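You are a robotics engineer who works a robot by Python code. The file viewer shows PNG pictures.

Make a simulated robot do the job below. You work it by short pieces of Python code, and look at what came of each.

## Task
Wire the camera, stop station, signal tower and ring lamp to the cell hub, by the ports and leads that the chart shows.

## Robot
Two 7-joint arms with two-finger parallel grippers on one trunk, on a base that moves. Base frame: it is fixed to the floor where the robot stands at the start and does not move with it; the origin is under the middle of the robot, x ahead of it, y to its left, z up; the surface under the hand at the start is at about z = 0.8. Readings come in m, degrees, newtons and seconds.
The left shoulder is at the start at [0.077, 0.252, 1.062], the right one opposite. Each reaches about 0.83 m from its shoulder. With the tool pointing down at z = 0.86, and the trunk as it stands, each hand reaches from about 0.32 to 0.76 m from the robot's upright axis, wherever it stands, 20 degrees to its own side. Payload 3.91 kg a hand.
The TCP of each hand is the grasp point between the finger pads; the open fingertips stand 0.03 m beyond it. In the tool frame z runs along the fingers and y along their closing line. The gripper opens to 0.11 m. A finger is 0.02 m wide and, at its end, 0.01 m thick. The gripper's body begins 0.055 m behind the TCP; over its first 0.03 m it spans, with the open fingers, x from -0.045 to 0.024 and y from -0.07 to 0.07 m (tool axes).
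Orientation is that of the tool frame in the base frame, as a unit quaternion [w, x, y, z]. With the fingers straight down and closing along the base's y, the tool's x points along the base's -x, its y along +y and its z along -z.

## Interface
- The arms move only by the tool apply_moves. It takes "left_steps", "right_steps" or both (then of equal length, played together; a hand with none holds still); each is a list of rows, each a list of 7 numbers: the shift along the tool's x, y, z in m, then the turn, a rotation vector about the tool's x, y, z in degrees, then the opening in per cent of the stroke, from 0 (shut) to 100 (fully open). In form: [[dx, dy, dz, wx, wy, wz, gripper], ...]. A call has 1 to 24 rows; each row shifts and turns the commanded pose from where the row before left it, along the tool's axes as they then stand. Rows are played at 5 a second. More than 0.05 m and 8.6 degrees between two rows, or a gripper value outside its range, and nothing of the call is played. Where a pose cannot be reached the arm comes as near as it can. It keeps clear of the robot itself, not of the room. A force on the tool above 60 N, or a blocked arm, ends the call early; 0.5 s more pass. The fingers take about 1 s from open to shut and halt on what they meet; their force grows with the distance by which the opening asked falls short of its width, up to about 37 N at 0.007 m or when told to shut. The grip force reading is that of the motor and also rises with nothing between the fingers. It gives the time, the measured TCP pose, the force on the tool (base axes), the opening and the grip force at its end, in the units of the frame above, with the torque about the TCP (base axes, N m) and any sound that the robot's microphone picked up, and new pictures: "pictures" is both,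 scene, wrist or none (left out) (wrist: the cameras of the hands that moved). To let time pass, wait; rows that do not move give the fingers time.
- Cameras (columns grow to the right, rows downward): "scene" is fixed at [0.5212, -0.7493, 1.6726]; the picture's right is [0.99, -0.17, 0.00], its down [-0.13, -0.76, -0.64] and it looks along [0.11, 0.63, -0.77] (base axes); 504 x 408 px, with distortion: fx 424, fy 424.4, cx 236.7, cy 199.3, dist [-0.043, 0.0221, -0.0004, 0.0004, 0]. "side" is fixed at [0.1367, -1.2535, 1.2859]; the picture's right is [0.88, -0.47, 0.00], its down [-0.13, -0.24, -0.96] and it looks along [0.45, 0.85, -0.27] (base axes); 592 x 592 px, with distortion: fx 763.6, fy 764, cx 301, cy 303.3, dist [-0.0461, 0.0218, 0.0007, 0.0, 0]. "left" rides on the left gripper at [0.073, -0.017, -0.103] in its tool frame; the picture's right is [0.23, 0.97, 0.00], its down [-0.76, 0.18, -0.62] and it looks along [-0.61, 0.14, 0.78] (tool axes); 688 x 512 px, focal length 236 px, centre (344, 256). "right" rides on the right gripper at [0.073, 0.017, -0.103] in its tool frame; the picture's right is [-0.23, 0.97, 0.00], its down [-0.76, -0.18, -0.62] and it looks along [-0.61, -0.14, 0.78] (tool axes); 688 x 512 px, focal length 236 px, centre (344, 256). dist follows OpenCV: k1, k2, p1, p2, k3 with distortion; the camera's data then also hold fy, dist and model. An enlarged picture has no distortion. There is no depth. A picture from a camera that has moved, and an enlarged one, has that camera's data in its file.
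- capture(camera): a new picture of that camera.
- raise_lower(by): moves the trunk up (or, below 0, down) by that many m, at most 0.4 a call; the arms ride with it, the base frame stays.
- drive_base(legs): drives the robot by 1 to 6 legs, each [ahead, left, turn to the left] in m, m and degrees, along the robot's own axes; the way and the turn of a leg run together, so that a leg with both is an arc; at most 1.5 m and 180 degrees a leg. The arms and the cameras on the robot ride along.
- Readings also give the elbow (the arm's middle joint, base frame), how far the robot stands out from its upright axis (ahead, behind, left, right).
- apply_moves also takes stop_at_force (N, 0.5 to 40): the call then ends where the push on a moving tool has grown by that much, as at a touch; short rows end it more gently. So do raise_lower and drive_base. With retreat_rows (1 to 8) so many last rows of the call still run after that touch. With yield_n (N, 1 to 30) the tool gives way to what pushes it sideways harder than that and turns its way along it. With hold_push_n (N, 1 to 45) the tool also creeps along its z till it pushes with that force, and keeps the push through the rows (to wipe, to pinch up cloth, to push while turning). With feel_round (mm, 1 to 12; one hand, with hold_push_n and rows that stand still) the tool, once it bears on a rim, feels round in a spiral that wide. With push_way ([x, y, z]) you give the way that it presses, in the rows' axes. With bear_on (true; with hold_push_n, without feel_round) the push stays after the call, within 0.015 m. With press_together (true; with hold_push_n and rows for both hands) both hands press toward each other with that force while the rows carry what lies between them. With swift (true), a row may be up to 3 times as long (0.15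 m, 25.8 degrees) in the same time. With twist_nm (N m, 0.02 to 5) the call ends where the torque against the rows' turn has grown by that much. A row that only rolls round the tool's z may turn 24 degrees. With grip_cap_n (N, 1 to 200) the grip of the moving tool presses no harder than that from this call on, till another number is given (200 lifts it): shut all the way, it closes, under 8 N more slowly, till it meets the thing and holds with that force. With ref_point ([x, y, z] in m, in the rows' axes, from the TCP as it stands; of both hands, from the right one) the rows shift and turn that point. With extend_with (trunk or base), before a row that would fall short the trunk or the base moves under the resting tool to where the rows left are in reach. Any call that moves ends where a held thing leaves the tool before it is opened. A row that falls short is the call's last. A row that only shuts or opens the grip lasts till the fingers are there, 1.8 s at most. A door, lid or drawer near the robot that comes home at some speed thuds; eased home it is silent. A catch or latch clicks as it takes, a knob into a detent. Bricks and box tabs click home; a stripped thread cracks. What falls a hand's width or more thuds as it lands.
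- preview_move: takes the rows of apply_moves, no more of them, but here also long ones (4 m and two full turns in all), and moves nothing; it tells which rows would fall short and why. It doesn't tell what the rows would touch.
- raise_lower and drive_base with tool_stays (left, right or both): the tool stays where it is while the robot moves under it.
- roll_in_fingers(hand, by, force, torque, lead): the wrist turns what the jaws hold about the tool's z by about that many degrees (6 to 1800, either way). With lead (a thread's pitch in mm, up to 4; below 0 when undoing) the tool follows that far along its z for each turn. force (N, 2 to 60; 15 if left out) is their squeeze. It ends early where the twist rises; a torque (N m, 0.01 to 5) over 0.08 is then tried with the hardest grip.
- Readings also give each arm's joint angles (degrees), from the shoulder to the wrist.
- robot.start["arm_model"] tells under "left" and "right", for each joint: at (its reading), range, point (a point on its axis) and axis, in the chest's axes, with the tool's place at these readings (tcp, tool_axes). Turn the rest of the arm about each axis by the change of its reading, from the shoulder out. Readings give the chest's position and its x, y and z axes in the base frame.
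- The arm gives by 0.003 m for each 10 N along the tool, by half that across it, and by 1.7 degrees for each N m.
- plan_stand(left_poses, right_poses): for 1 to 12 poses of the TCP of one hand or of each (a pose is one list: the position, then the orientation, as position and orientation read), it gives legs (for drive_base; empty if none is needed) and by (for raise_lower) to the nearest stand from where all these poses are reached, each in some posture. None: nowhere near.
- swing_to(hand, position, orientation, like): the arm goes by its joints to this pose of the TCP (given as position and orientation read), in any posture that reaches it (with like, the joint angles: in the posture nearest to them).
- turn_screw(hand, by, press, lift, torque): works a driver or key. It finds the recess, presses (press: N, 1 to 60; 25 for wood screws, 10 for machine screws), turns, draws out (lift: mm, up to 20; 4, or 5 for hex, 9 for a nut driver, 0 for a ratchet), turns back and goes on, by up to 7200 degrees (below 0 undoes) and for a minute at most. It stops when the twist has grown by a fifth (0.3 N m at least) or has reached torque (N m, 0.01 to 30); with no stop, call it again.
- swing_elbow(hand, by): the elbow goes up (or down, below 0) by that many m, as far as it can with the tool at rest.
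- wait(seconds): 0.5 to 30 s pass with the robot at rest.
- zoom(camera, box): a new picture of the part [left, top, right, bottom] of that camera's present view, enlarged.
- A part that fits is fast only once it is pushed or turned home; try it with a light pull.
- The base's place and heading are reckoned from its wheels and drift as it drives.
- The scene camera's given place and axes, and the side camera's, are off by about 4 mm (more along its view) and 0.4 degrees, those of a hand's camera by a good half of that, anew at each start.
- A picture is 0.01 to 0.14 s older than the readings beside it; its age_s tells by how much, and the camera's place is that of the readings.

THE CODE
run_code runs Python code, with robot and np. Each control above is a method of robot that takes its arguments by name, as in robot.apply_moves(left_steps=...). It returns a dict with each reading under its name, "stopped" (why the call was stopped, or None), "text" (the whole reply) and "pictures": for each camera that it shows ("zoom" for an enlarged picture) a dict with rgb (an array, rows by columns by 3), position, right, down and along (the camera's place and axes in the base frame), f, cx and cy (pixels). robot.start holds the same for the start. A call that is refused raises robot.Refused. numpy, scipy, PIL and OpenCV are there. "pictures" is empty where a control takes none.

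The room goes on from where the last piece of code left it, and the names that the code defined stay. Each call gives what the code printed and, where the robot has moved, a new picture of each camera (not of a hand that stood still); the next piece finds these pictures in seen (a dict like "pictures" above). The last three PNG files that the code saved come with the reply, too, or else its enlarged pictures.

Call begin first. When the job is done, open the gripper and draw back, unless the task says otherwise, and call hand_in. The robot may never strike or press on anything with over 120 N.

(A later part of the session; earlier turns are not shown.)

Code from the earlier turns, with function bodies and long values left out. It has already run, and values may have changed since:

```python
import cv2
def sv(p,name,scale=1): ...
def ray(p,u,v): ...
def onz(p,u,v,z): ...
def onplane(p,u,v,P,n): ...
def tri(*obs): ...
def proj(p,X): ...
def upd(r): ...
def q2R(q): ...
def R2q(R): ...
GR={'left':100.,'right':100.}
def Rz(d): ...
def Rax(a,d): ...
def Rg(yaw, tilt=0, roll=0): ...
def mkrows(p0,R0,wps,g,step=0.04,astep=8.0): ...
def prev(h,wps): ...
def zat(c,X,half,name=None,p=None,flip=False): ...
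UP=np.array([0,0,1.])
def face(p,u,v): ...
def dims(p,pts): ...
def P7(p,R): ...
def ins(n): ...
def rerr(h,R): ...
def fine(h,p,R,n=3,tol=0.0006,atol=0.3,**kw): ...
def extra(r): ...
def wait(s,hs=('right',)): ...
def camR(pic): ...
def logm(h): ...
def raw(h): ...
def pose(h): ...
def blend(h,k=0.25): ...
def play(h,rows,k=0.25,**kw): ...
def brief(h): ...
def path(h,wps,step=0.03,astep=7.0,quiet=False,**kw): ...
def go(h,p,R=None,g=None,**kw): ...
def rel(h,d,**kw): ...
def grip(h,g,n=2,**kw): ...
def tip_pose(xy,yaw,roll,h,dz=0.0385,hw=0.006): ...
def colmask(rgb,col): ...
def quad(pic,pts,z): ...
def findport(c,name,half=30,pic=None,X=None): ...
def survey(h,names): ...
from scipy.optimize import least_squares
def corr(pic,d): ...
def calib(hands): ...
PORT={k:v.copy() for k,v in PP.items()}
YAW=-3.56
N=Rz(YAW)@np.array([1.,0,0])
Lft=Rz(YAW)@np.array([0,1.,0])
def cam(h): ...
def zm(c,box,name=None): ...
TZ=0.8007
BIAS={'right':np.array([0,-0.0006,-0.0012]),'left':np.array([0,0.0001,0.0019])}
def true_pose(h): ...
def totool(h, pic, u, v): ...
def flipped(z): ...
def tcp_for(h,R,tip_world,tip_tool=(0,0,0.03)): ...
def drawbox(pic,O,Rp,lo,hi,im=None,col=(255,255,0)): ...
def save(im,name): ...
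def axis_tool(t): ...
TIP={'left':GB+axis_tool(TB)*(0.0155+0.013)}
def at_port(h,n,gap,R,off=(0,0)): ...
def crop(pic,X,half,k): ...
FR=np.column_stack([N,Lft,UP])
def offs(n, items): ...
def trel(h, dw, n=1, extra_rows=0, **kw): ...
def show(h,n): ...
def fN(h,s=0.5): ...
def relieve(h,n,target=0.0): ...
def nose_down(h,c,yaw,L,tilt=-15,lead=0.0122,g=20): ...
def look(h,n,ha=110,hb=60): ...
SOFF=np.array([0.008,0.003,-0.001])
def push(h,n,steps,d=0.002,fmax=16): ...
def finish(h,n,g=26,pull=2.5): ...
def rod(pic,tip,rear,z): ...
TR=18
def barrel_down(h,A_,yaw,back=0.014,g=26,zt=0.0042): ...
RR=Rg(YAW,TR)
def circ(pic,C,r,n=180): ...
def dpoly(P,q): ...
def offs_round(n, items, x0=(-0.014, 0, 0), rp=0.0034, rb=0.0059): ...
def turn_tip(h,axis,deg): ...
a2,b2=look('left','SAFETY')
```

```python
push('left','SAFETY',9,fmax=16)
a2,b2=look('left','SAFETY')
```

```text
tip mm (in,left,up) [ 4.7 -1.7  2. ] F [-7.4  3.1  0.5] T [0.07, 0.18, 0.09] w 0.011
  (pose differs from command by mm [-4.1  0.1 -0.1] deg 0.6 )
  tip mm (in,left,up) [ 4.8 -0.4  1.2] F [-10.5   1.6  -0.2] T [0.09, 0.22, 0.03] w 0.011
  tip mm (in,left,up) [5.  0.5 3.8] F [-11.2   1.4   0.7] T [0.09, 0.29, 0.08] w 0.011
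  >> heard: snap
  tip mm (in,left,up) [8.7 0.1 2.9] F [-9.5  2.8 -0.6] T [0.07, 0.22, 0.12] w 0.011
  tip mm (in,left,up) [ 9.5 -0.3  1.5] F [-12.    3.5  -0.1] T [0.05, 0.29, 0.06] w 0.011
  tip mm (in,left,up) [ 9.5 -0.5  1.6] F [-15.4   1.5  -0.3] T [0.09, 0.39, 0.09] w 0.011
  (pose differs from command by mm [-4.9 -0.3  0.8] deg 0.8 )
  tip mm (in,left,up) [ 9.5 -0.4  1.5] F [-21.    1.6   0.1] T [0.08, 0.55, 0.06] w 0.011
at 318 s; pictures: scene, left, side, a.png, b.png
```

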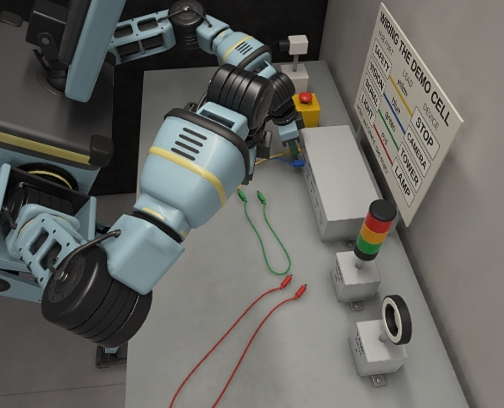

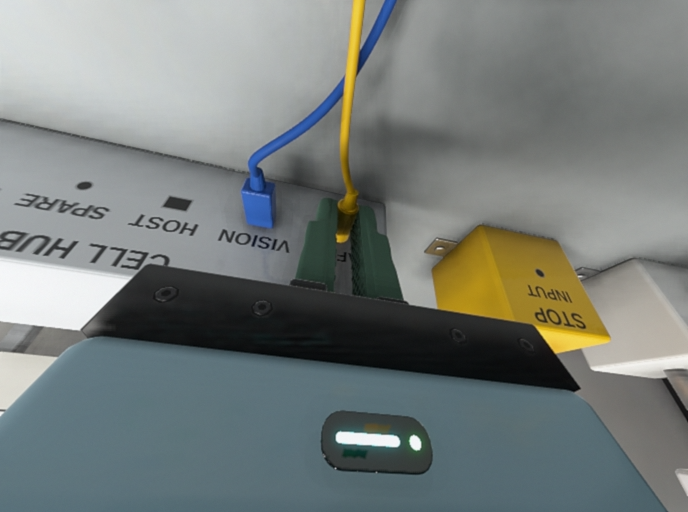

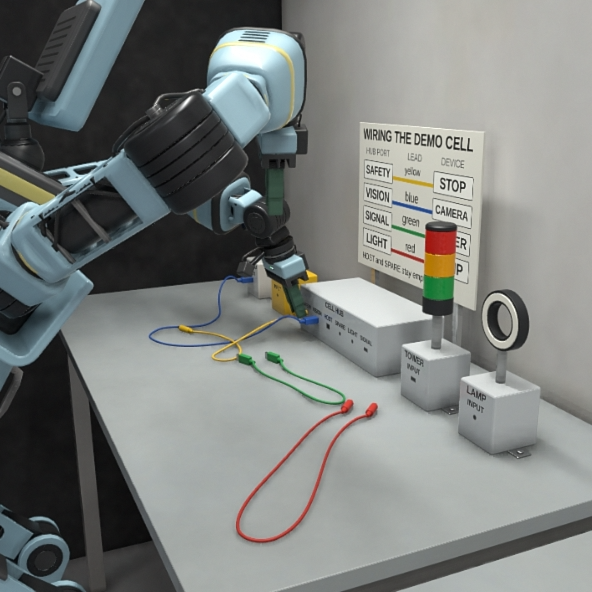

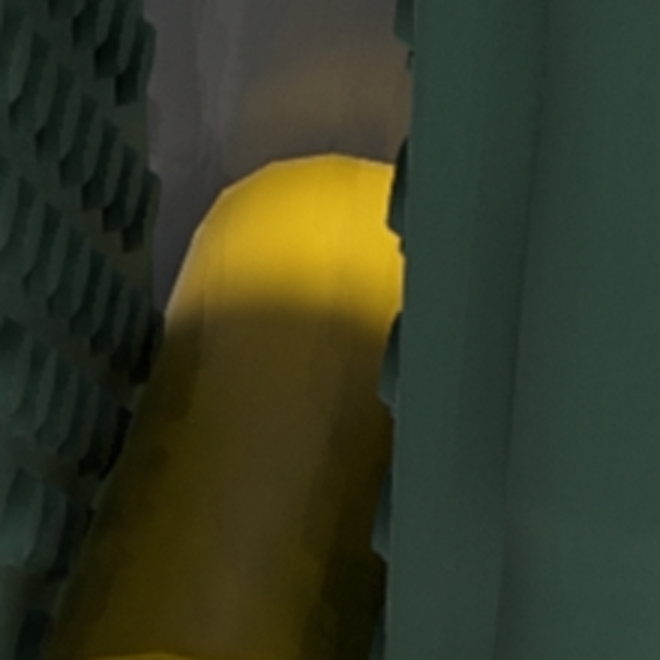

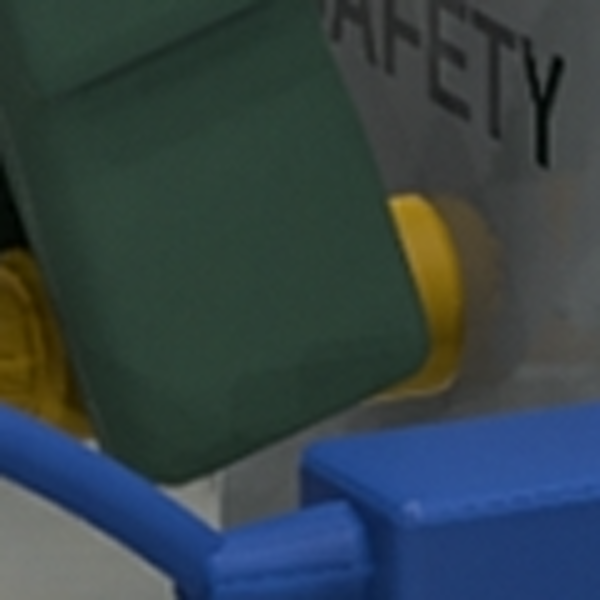

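```python
finish('left','SAFETY',g=22,pull=2.0)
go('left',[0.70,0.14,0.97],Rg(30,15))
go('left',[0.605,0.17,0.92],Rg(90,15),g=26)
a=zat('left',np.array([0.60,0.17,0.805]),80,'a.png',flip=True)
```

```text
(pose differs from command by mm [ 5.6 -0.4 -0.4] deg 0.8 )
  tip mm (in,left,up) [ 9.4 -0.3  1.7] F [-0.5  0.3 -0.7] T [0.01, 0.05, 0.01] w 0.011
  tip mm (in,left,up) [ 9.3 -0.3  1.6] F [ 2.7 -2.1 -0.6] T [-0.07, 0.02, -0.08] w 0.011
  tip mm (in,left,up) [ 9.4 -0.3  1.5] F [-6.4 -0.1 -0.1] T [0.0, 0.15, 0.0] w 0.011
  tip mm (in,left,up) [ 9.4 -0.3  1.6] F [ 0.  -3.3 -0.2] T [-0.07, 0.04, -0.08] w 0.011
left p [0.8132 0.0698 0.8659] z [ 0.329 -0.019 -0.944] y [ 0.055  0.998 -0.001] F [0.7, 0.3, -0.2] T [0.02, 0.04, 0.02] w 0.0247 gf 0.0 J [ 132   16 -110   78   86  -66   62] elb [0.57 0.31 1.11]
left p [0.7922 0.0704 0.9147] z [ 0.333 -0.021 -0.943] y [ 0.057  0.998 -0.002] F [0.8, 0.3, 0.1] T [-0.01, -0.02, -0.02] w 0.0247 gf 0.2 J [ 137   18 -107   84   88  -70   64] elb [0.56 0.33 1.14]
left p [0.7006 0.1415 0.9713] z [ 0.224  0.13  -0.966] y [-0.504  0.864 -0.   ] F [0.2, 0.3, -0.1] T [0.03, 0.04, -0.01] w 0.0247 gf 0.1 J [ 148   29 -108  104   96  -84  101] elb [0.52 0.39 1.19]
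left p [0.6043 0.1693 0.9195] z [ 0.002  0.263 -0.965] y [-1.    -0.005 -0.004] F [0.7, -0.9, -0.5] T [-0.01, 0.02, 0.02] w 0.0287 gf 0.1 J [ 148   32 -114  117  103  -87  169] elb [0.52 0.4  1.19]
at 340 s; pictures: scene, left, side, b.png, c.png, a.png
```

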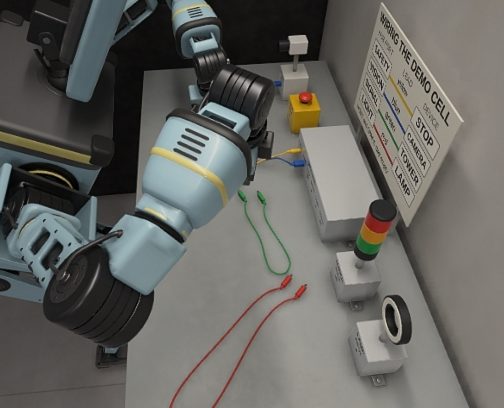

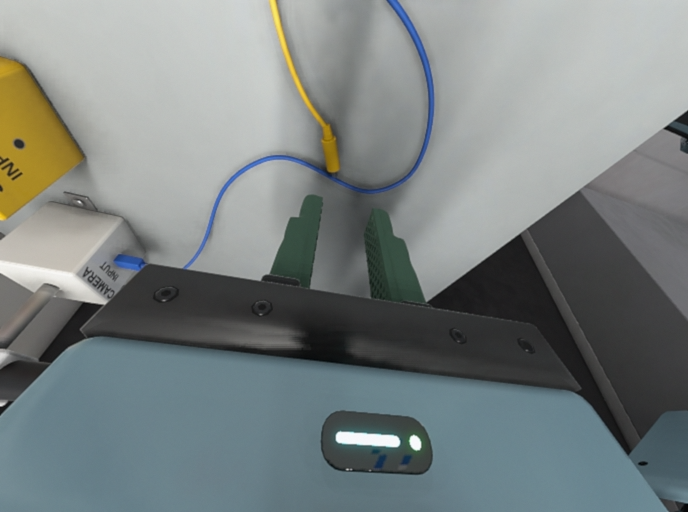

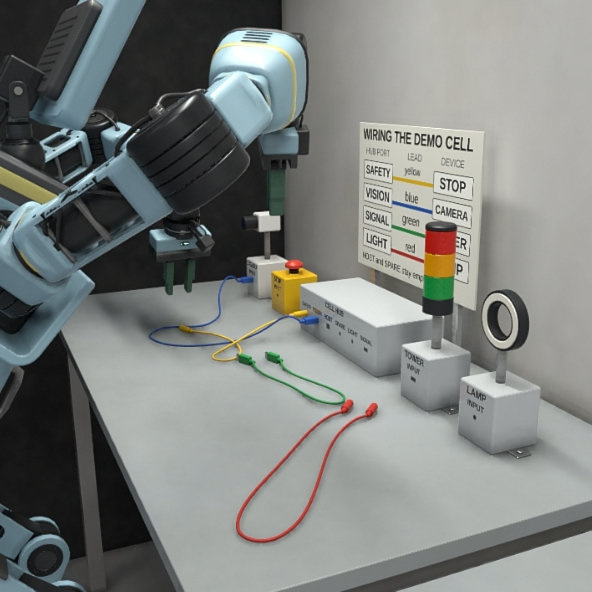

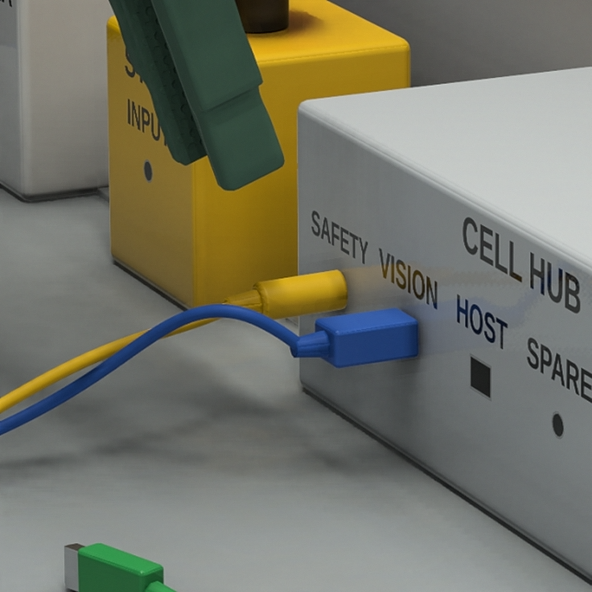

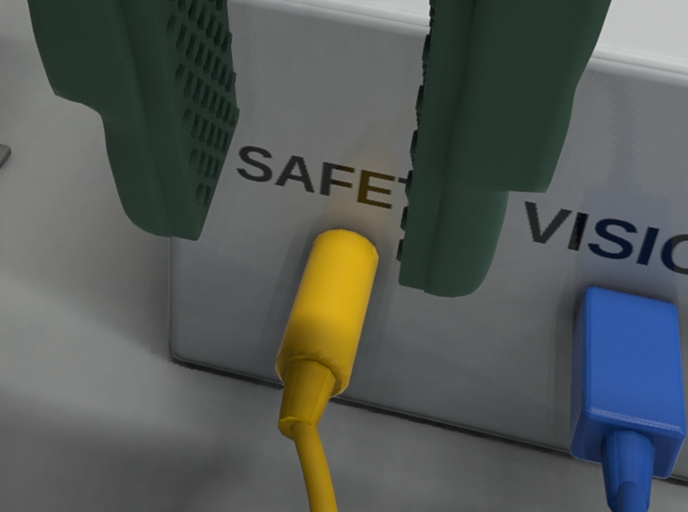

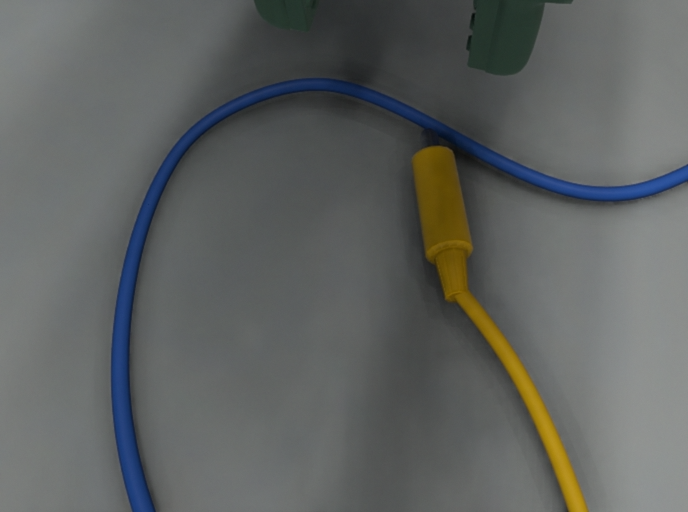

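```python
A_,B_,yaw=rod(a,(433,155),(449,250),TZ+0.006)
r=upd(robot.swing_elbow(hand='left',by=-0.08)); extra(r); brief('left')
c=(A_+B_)/2
for yw in (95,100,yaw):
    R=Rg(yw,TR); prev('left',[(tcp_for('left',R,c+[0,0,0.02]),R),(tcp_for('left',R,c-[0,0,0.002]),R)])
```

```text
front [0.6166 0.2027 0.8067] rear [0.6256 0.1771 0.8067] len 0.0272 yaw 109.3
left p [0.6045 0.1697 0.9207] z [ 0.006  0.263 -0.965] y [-1.     0.001 -0.006] F [-0.1, 0.2, 0.1] T [-0.01, 0.0, -0.03] w 0.0287 gf 0.0 J [ 133   35  -96  118   96 -101  172] elb [0.53 0.42 1.12]
every row is in reach
every row is in reach
left hand would fall short: row 2 (row 2: joint 3, 7 at its end (1 is at the shoulder); short by 0.01 m and 0.0 degrees; another posture of the arm reaches the last pose; with extend_with the robot looks for a place from which the rows are in reach)
at 341 s; pictures: scene, side
```

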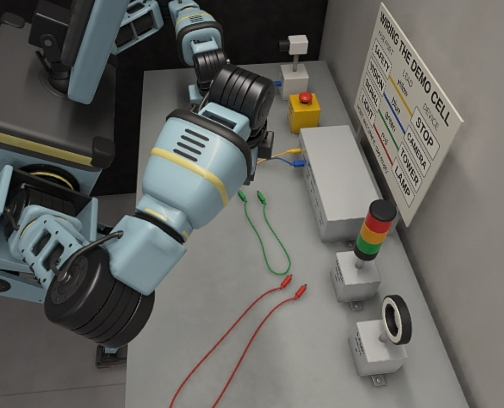

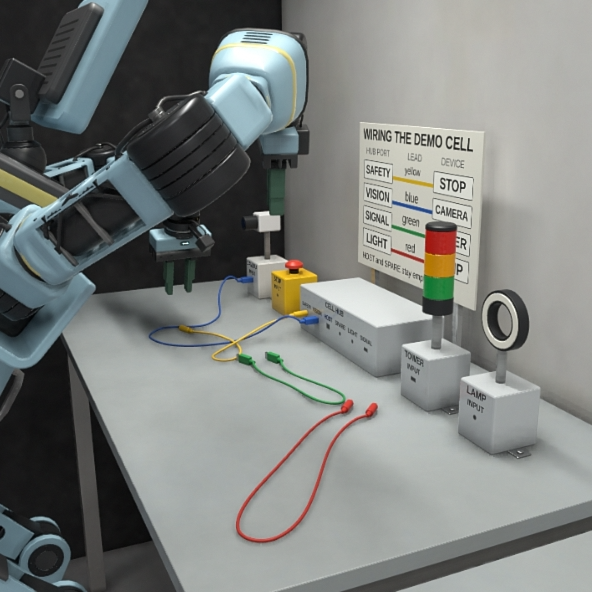

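```python
r=upd(robot.swing_elbow(hand='left',by=0.08)); extra(r); brief('left')
yw=92; ax=Rz(yw)@np.array([1.,0,0]); A2=c+ax*0.0135
R=Rg(yw,TR); w=A2-ax*0.015+R[:,1]*0.001; w[2]=TZ+0.0042
t=tcp_for('left',R,w)
go('left',t+[0,0,0.02],R,g=24)
a=zat('left',c,50,'a.png',flip=True)
go('left',t,R,step=0.004,stop_at_force=3)
b=zat('left',c,50,'b.png',flip=True)
```

```text
left p [0.6052 0.1686 0.9188] z [-0.003  0.255 -0.967] y [-1.    -0.     0.003] F [0.9, 0.3, 0.0] T [-0.03, 0.01, 0.0] w 0.0287 gf 0.1 J [ 148   32 -114  117  103  -87  169] elb [0.52 0.4  1.19]
left p [0.6201 0.1776 0.8549] z [-0.009  0.306 -0.952] y [-0.999 -0.033 -0.001] F [0.5, -0.4, 1.2] T [0.01, -0.03, 0.04] w 0.0261 gf 0.1 J [ 142   30 -118  114   96  -85  171] elb [0.54 0.39 1.15]
left p [0.6203 0.1784 0.8343] z [-0.011  0.302 -0.953] y [-0.999 -0.034  0.   ] F [-0.3, 0.4, 0.3] T [-0.01, 0.0, 0.01] w 0.0261 gf 0.1 J [ 140   29 -120  114   94  -83  172] elb [0.54 0.39 1.14]
at 345 s; pictures: scene, left, side, a.png, b.png
```

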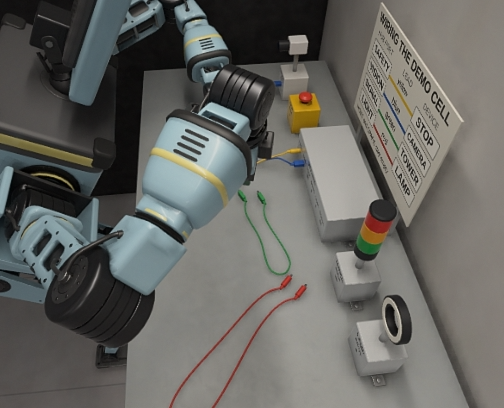

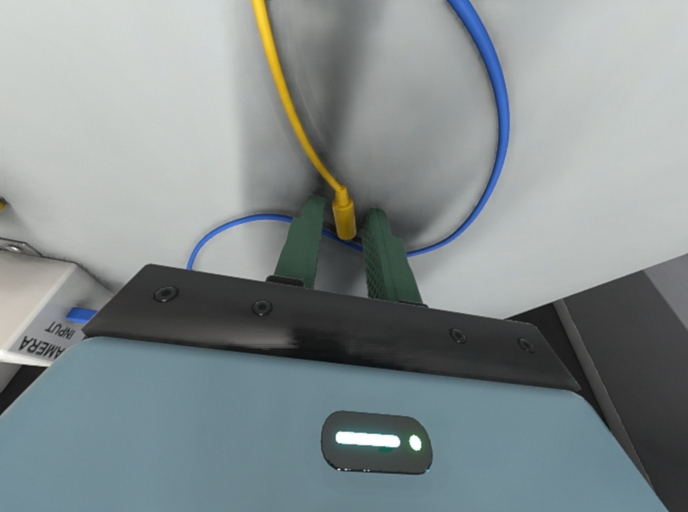

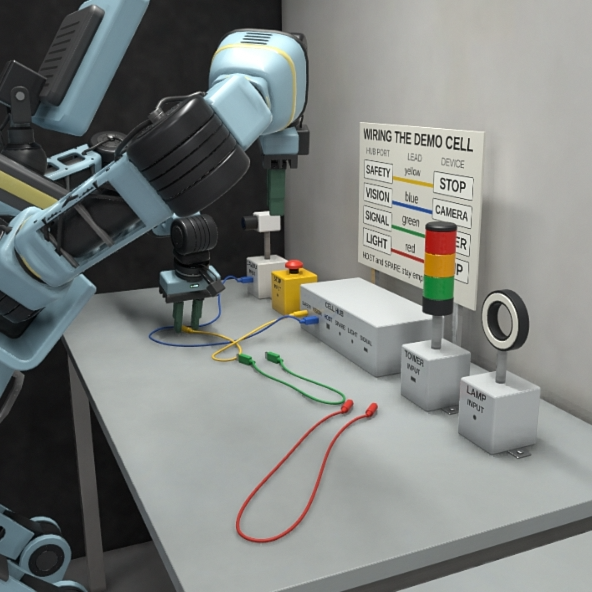

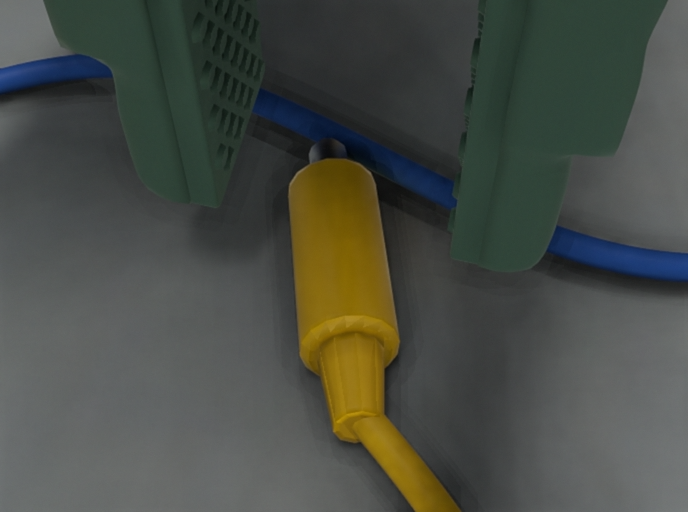

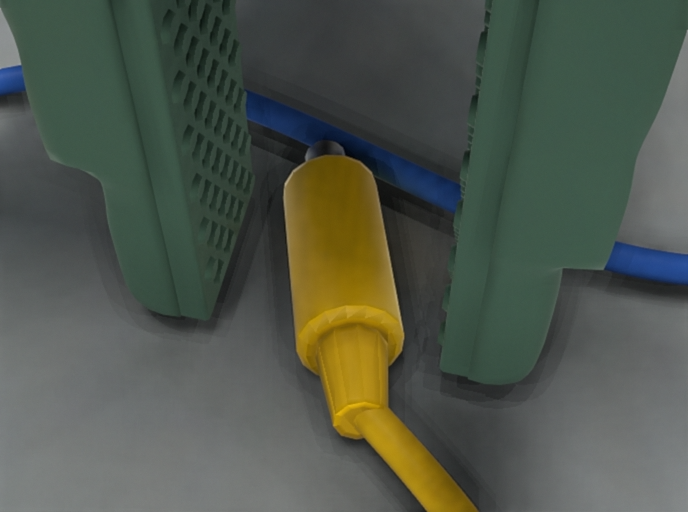

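```python
trel('left',[0,0,-0.0018],2,2,stop_at_force=2); brief('left')
grip('left',0,4,grip_cap_n=8)
grip('left',15,3)
grip('left',0,4,grip_cap_n=200)
a=zat('left',c,45,'a.png',flip=True)
rel('left',-ax*0.008+[0,0,0.003],step=0.004)
rel('left',[0,0,0.04],step=0.01)
b=zat('left',c-ax*0.008+[0,0,0.043],45,'b.png',flip=True)
```

```text
left p [0.6212 0.1776 0.8337] z [-0.011  0.302 -0.953] y [-0.999 -0.033  0.001] F [0.3, -0.1, -0.3] T [0.0, -0.03, -0.01] w 0.0261 gf 0.0 J [ 140   29 -120  114   94  -83  172] elb [0.54 0.39 1.14]
left p [0.6212 0.1776 0.8336] z [-0.011  0.302 -0.953] y [-0.999 -0.033  0.001] F [1.0, 0.2, 0.0] T [-0.03, 0.03, 0.01] w 0.0113 gf 7.2 J [ 140   29 -120  114   94  -83  172] elb [0.54 0.39 1.14]
left p [0.6212 0.1776 0.8336] z [-0.011  0.302 -0.953] y [-0.999 -0.033  0.001] F [-0.9, 0.0, 0.3] T [0.0, 0.04, 0.0] w 0.0168 gf 0.0 J [ 140   29 -120  114   94  -83  172] elb [0.54 0.39 1.14]
left p [0.6212 0.1776 0.8335] z [-0.011  0.302 -0.953] y [-0.999 -0.033  0.001] F [0.3, -0.4, 0.6] T [0.01, 0.02, -0.01] w 0.0108 gf 36.8 J [ 140   29 -120  114   94  -83  172] elb [0.54 0.39 1.14]
left p [0.6202 0.1701 0.8366] z [-0.011  0.302 -0.953] y [-0.999 -0.033  0.001] F [0.2, 0.0, -0.2] T [0.0, -0.01, 0.04] w 0.0107 gf 37.2 J [ 140   28 -119  113   95  -83  172] elb [0.55 0.38 1.14]
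left p [0.6201 0.1696 0.8782] z [-0.011  0.302 -0.953] y [-0.999 -0.033  0.001] F [0.5, -0.6, -1.1] T [0.0, 0.01, 0.0] w 0.0107 gf 37.9 J [ 144   29 -117  114  100  -86  171] elb [0.53 0.39 1.16]
at 352 s; pictures: scene, left, side, a.png, b.png
```

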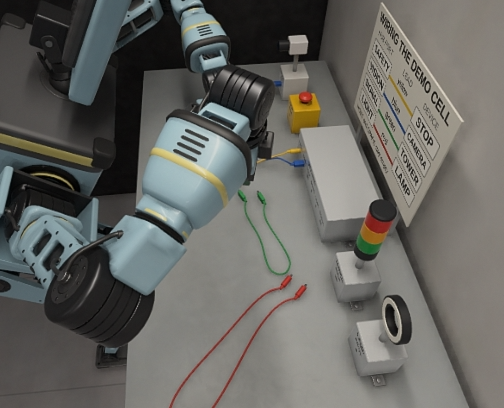

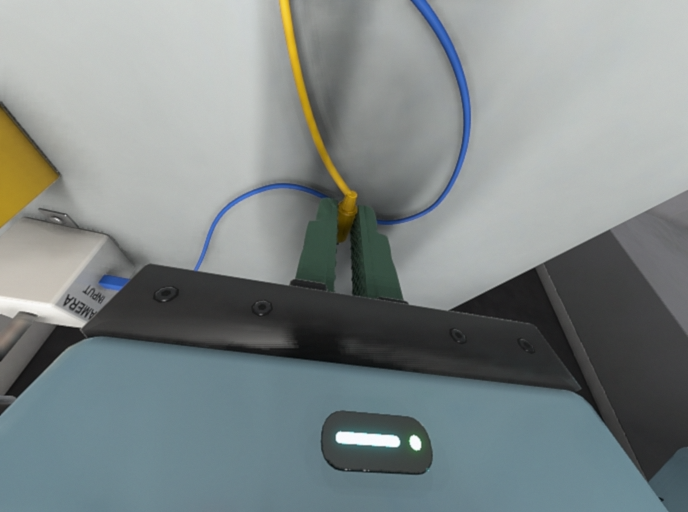

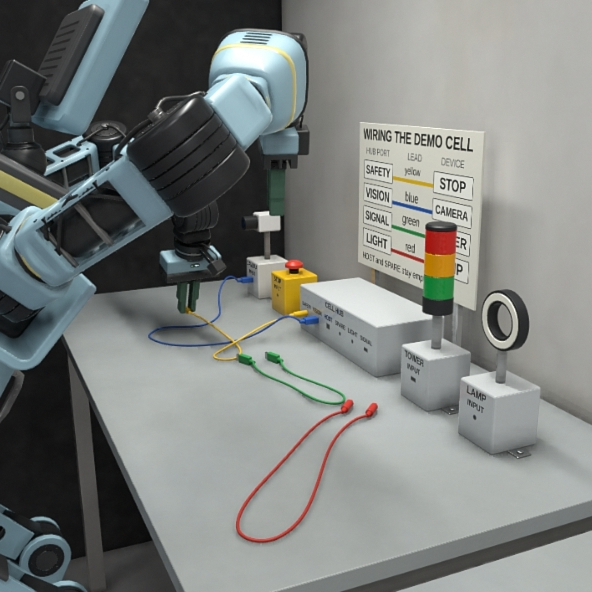

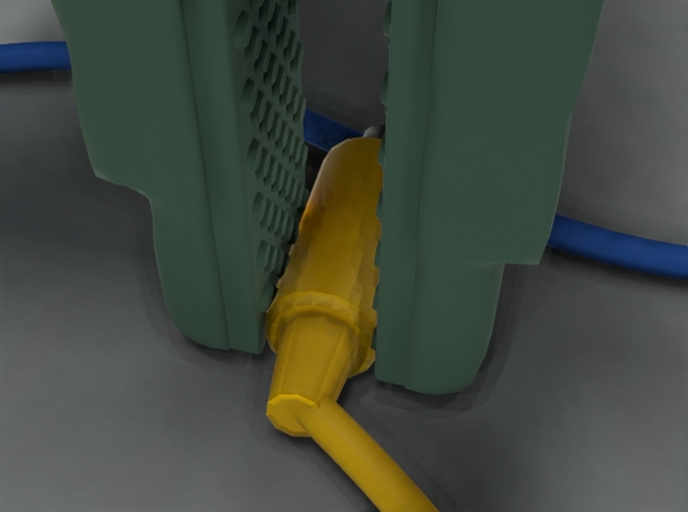

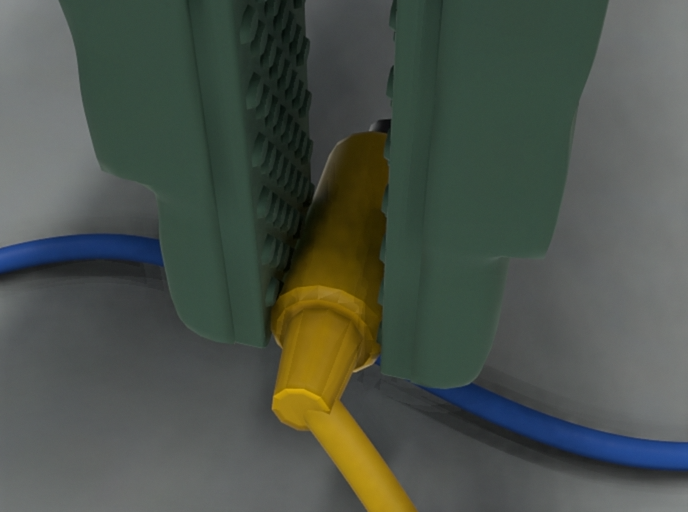

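```python
RR=Rg(YAW,TR+1)
path('left',[([0.68,0.20,0.90],Rg(45,TR)),(at_port('left','STOP',0.04,RR)+[0,0,0.025],RR),(at_port('left','STOP',0.018,RR,(-0.0005,0.0015)),RR)],step=0.015,astep=5)
go('left',at_port('left','STOP',0.006,RR,(-0.0005,0.0015)),RR,step=0.004,stop_at_force=3)
a2,b2=look('left','STOP')
c=zat('side',PORT['STOP']+SOFF-N*0.01+[0,0,0.03],55,'c.png')
```

```text
left p [0.7953 0.2245 0.866 ] z [ 0.325 -0.017 -0.946] y [0.057 0.998 0.001] F [0.2, 1.0, 0.5] T [0.01, -0.04, -0.03] w 0.0108 gf 37.0 J [ 138   38 -116   92   87  -62   52] elb [0.52 0.43 1.12]
left p [0.8067 0.2222 0.866 ] z [ 0.323 -0.017 -0.946] y [0.057 0.998 0.001] F [0.1, -0.6, -0.8] T [-0.02, 0.02, -0.01] w 0.0108 gf 37.3 J [ 137   36 -115   89   88  -62   50] elb [0.53 0.43 1.12]
at 359 s; pictures: scene, left, side, a.png, b.png, c.png
```

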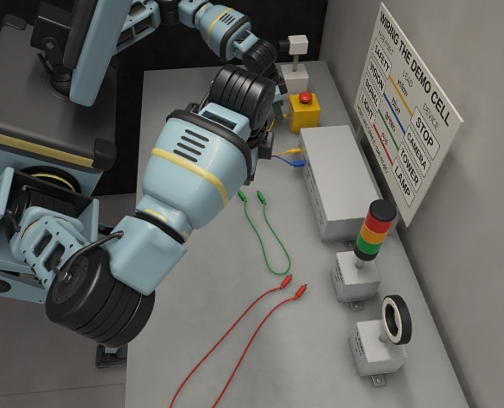

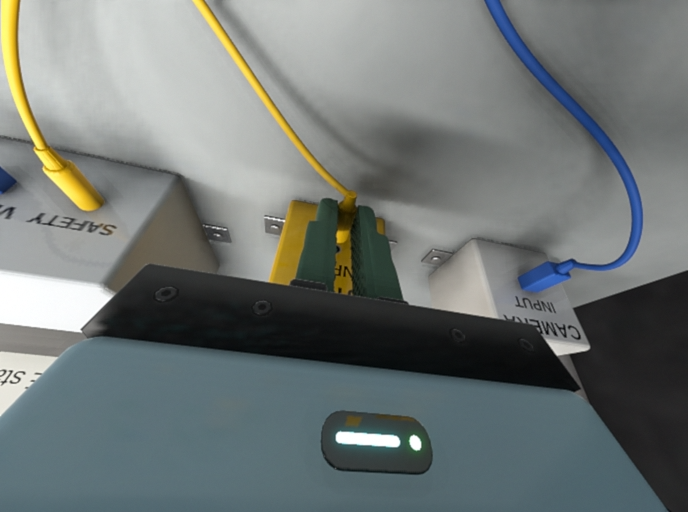

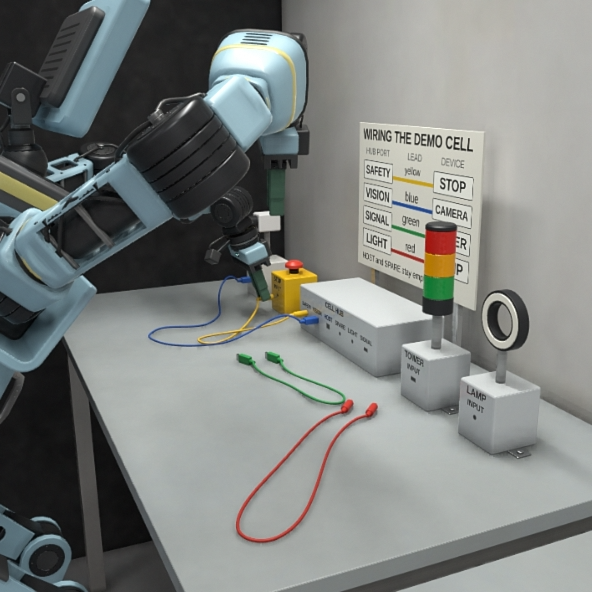

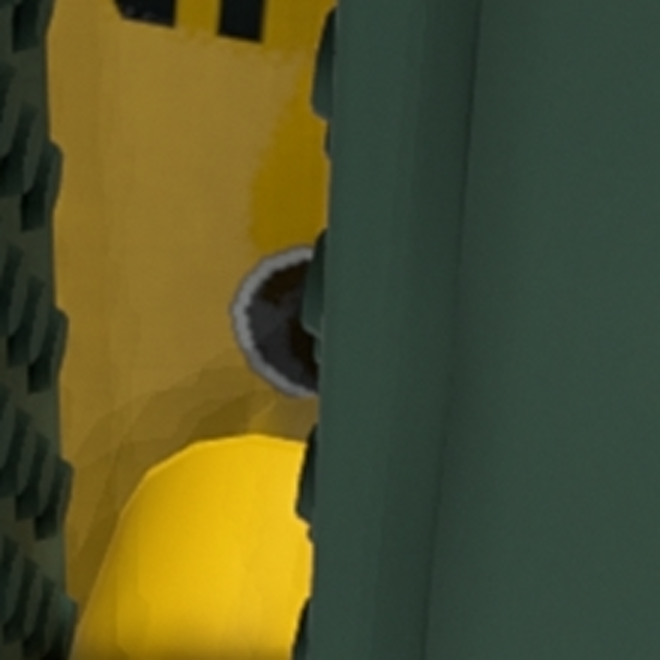

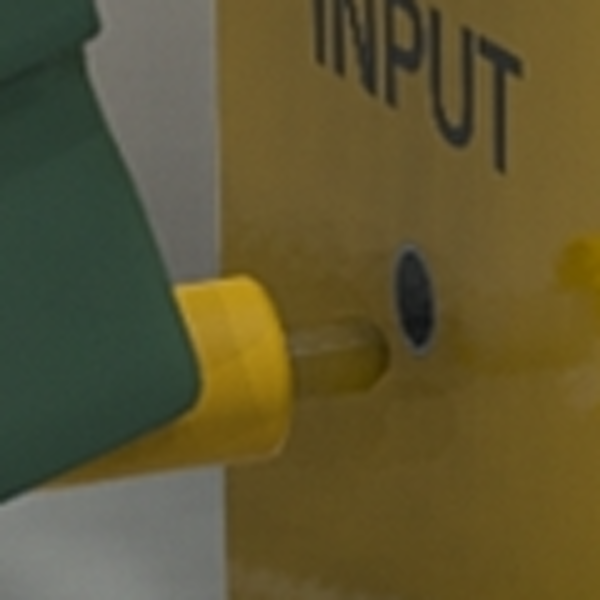

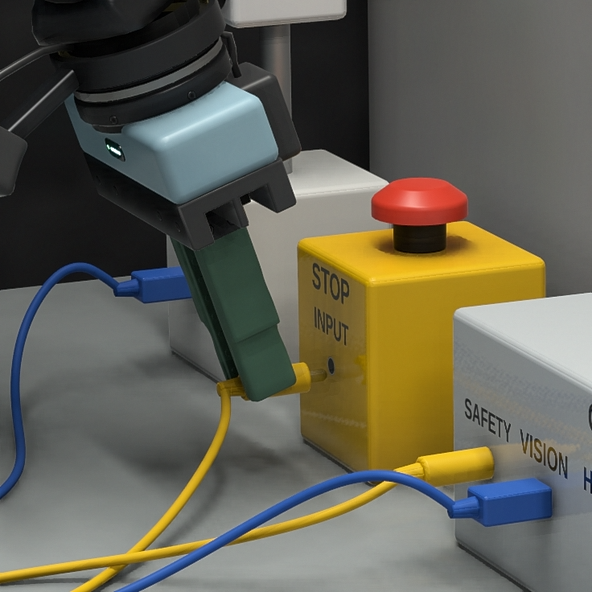

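```python
x=offs_round('STOP',[(a2,[(247,318),(256,292),(278,270),(304,263),(252,343),(272,368),(298,382)],[(120,512),(146,474),(193,444),(252,434),(303,443)]),(b2,[(414,299)],[(250,369)])],rp=0.0031)
```

```text
shoulder offset mm [-11.93  -0.17  -3.33] res [ 0.06  0.01  0.17  0.32  0.36  0.22 -0.35] shifts [[ -8.  -6.]
 [141.  -7.]]
at 359 s; pictures: a.png, b.png
```

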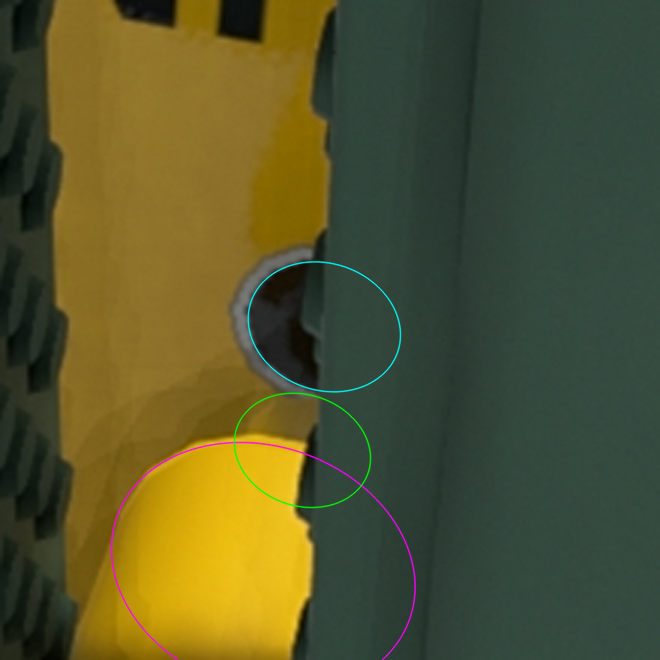

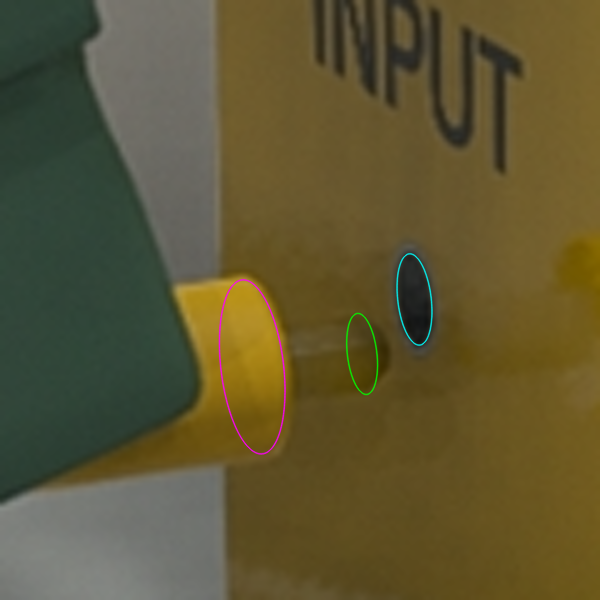

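```python
trel('left',Lft*0.0003+UP*0.0033,2,2)
a2,b2=look('left','STOP'); sv(b2,'c.png')
push('left','STOP',4,fmax=5)
a2,b2=look('left','STOP')
```

```text
tip mm (in,left,up) [-3.8  0.1  5.2] F [ 0.2  0.4 -0.1] T [-0.03, -0.03, 0.0] w 0.0107
  tip mm (in,left,up) [-2.9  0.9  4. ] F [-1.6  0.7 -0.6] T [0.04, 0.03, 0.07] w 0.0107
  tip mm (in,left,up) [-2.4  0.7  4.7] F [-3.2  1.6 -0.2] T [0.08, 0.1, 0.06] w 0.0107
  tip mm (in,left,up) [-0.2  1.2  4.4] F [-4.   2.7 -0.2] T [0.06, 0.1, 0.08] w 0.0107
at 365 s; pictures: scene, left, side, c.png, a.png, b.png
```

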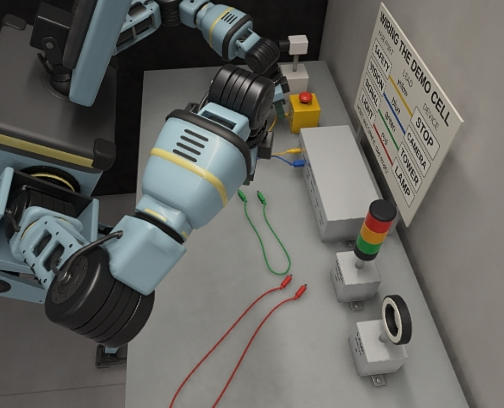

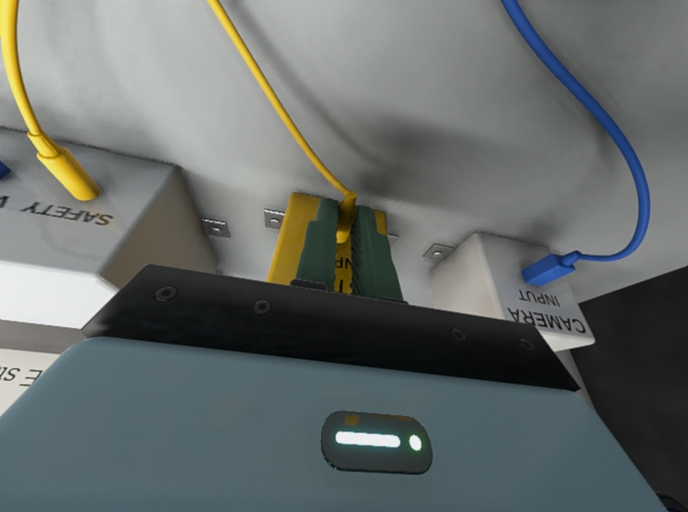

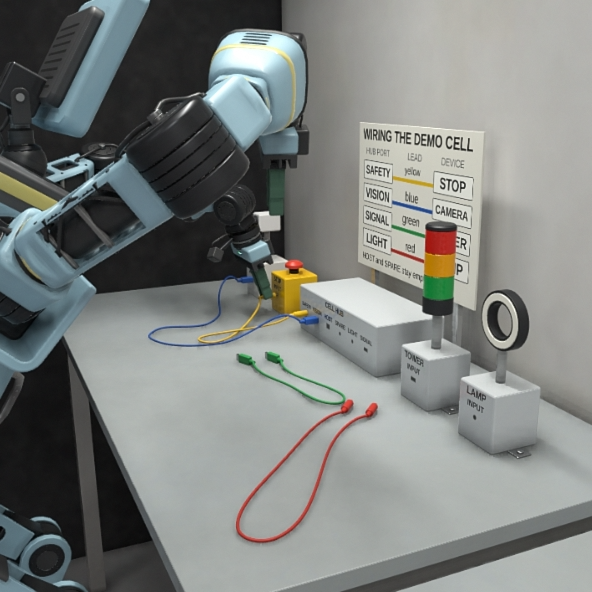

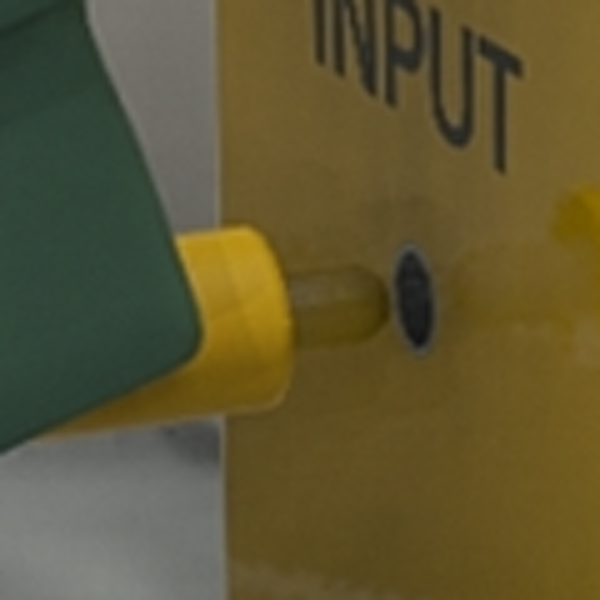

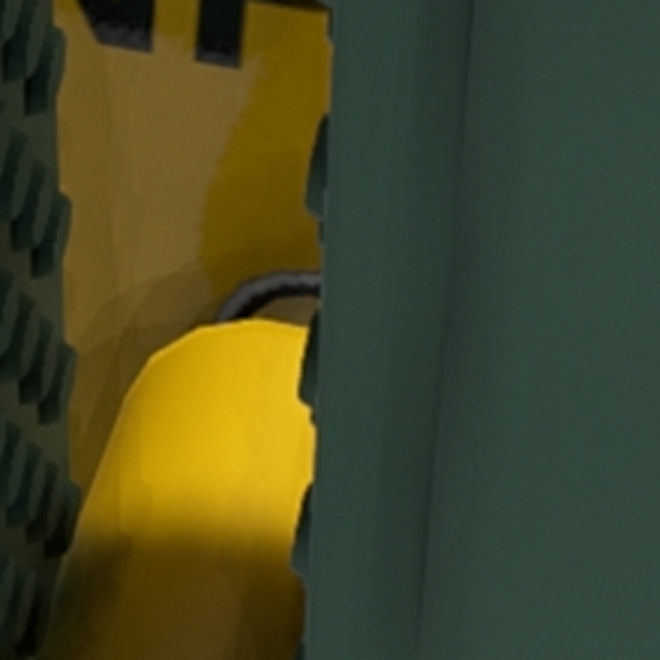

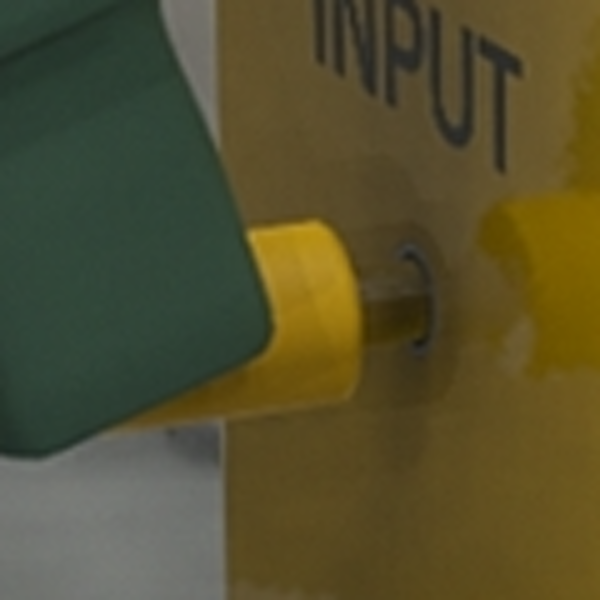

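```python
push('left','STOP',9,fmax=16)
a2,b2=look('left','STOP')
c=zat('side',PORT['STOP']+SOFF-N*0.01+[0,0,0.03],55,'c.png')
```

```text
tip mm (in,left,up) [-0.1 -0.2  5. ] F [-6.7  2.1  1.2] T [0.06, 0.13, 0.08] w 0.0107
  (pose differs from command by mm [-4.5  0.9 -0.4] deg 0.9 )
  tip mm (in,left,up) [0.9 1.2 3.8] F [-9.   2.6  0.2] T [0.07, 0.21, 0.08] w 0.0107
  tip mm (in,left,up) [2.2 0.4 4.2] F [-11.5   1.8   0.2] T [0.04, 0.3, 0.06] w 0.0107
  >> heard: snap
  tip mm (in,left,up) [5.3 0.3 4.4] F [-9.1  1.8  1.1] T [0.08, 0.24, 0.12] w 0.0107
  tip mm (in,left,up) [6.2 1.3 4. ] F [-12.8   1.6   0.8] T [0.03, 0.33, -0.01] w 0.0107
  tip mm (in,left,up) [7.2 1.4 4.3] F [-17.5   1.3   0.9] T [0.06, 0.42, 0.04] w 0.0107
at 373 s; pictures: scene, left, side, a.png, b.png, c.png
```

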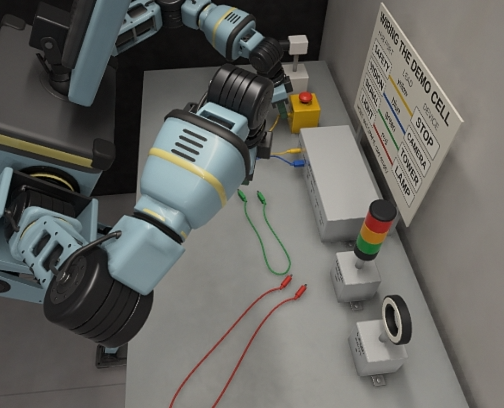

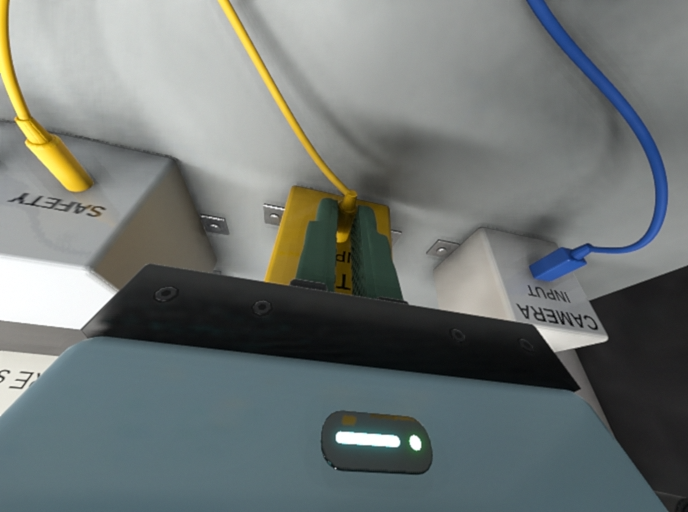

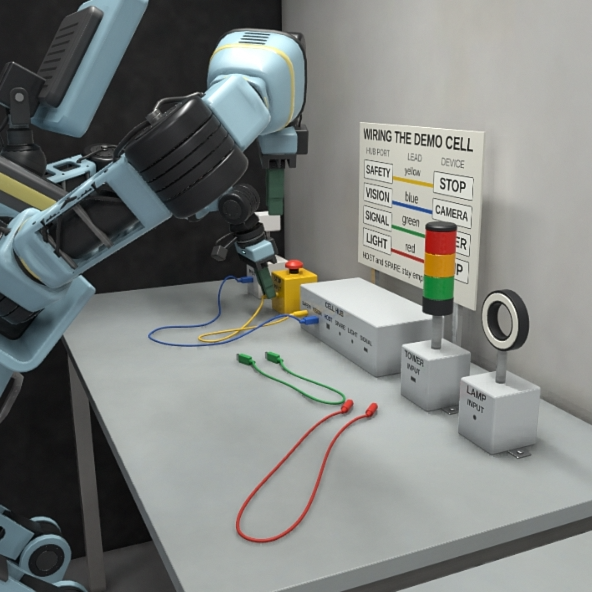

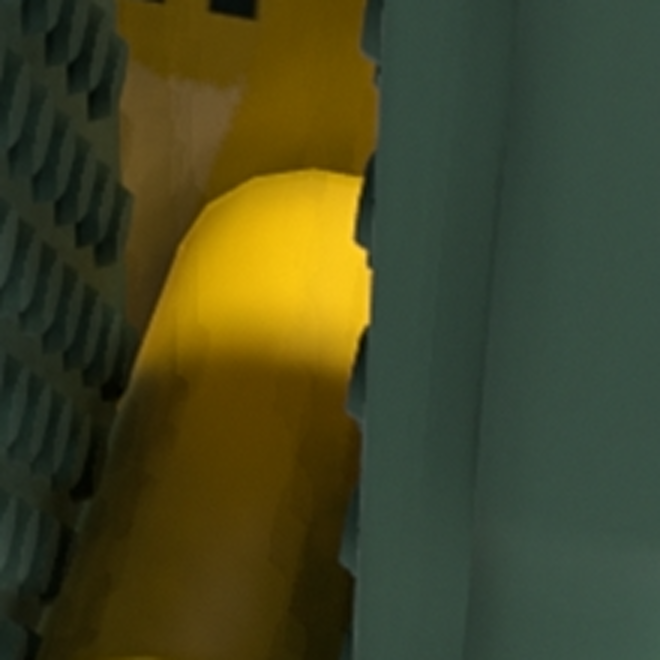

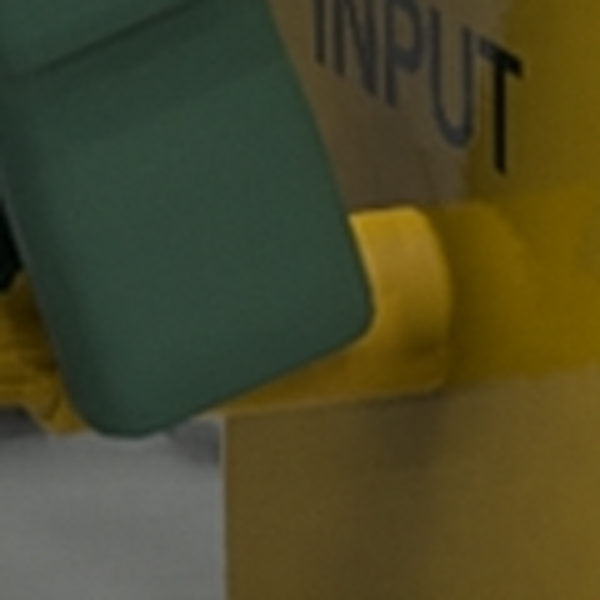

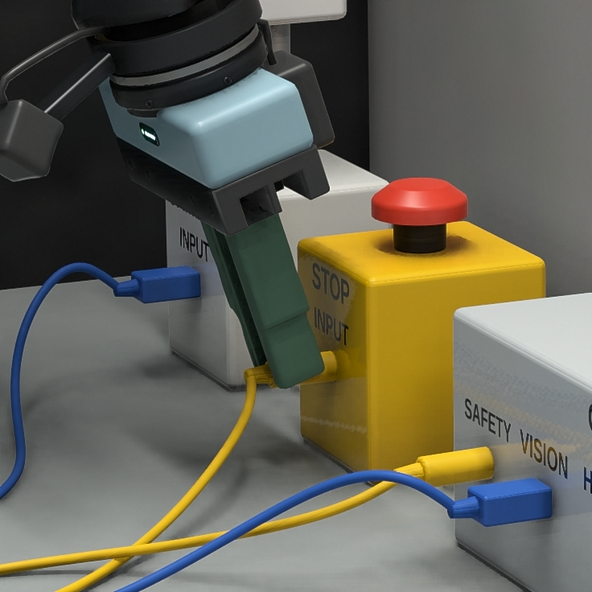

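```python
finish('left','STOP',g=22,pull=2.0)
go('left',[0.66,0.22,1.0],Rg(0,10))
go('right',[0.66,-0.33,1.0],Rg(20,10))
go('right',[0.70,-0.335,0.90],Rg(30,10),g=24)
a=zat('right',np.array([0.72,-0.32,0.806]),70,'a.png',flip=True)
```

```text
(pose differs from command by mm [ 4.6 -0.2  0.3] deg 0.6 )
  tip mm (in,left,up) [7.7 1.3 4.4] F [0.8 0.3 0.2] T [0.01, 0.06, 0.05] w 0.0107
  tip mm (in,left,up) [7.1 1.3 5.3] F [ 2.3 -0.5  0.2] T [-0.01, -0.02, 0.0] w 0.0107
  tip mm (in,left,up) [7.1 1.4 5.1] F [-6.7  0.1  0.6] T [0.05, 0.17, 0.06] w 0.0107
  tip mm (in,left,up) [7.1 1.2 5.1] F [-0.2 -0.2  0.4] T [0.03, 0.02, -0.02] w 0.0107
left p [0.8205 0.2229 0.8699] z [ 0.323 -0.018 -0.946] y [0.062 0.998 0.002] F [-0.6, -0.1, -0.2] T [-0.01, -0.02, 0.0] w 0.0246 gf 0.2 J [ 137   35 -115   85   90  -62   48] elb [0.53 0.42 1.12]
left p [0.799  0.2237 0.9177] z [ 0.321 -0.018 -0.947] y [0.062 0.998 0.002] F [0.3, -1.2, -0.7] T [0.01, 0.01, -0.03] w 0.0246 gf 0.0 J [ 142   38 -112   91   91  -67   49] elb [0.51 0.44 1.14]
left p [0.6589 0.2204 0.9993] z [ 0.177 -0.003 -0.984] y [ 0.008  1.    -0.001] F [0.3, 1.0, 0.2] T [0.04, 0.02, 0.0] w 0.0246 gf 0.1 J [ 152   48 -104  114  102  -85   63] elb [0.46 0.48 1.17]
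right p [ 0.6617 -0.3303  0.9989] z [ 0.163  0.061 -0.985] y [-0.342  0.94   0.002] F [0.3, 0.1, -0.4] T [0.0, -0.03, -0.02] w 0.0239 gf 0.1 J [ 146   65  -97  111  -80   91 -154] elb [ 0.4  -0.54  1.12]
right p [ 0.6992 -0.3342  0.9007] z [ 0.15   0.088 -0.985] y [-0.502  0.865  0.001] F [-1.4, 0.8, -0.8] T [-0.01, -0.01, -0.02] w 0.0269 gf 0.1 J [ 135   63 -101  105  -87   78 -168] elb [ 0.42 -0.53  1.1 ]
at 395 s; pictures: scene, right, left, side, b.png, c.png, a.png
```

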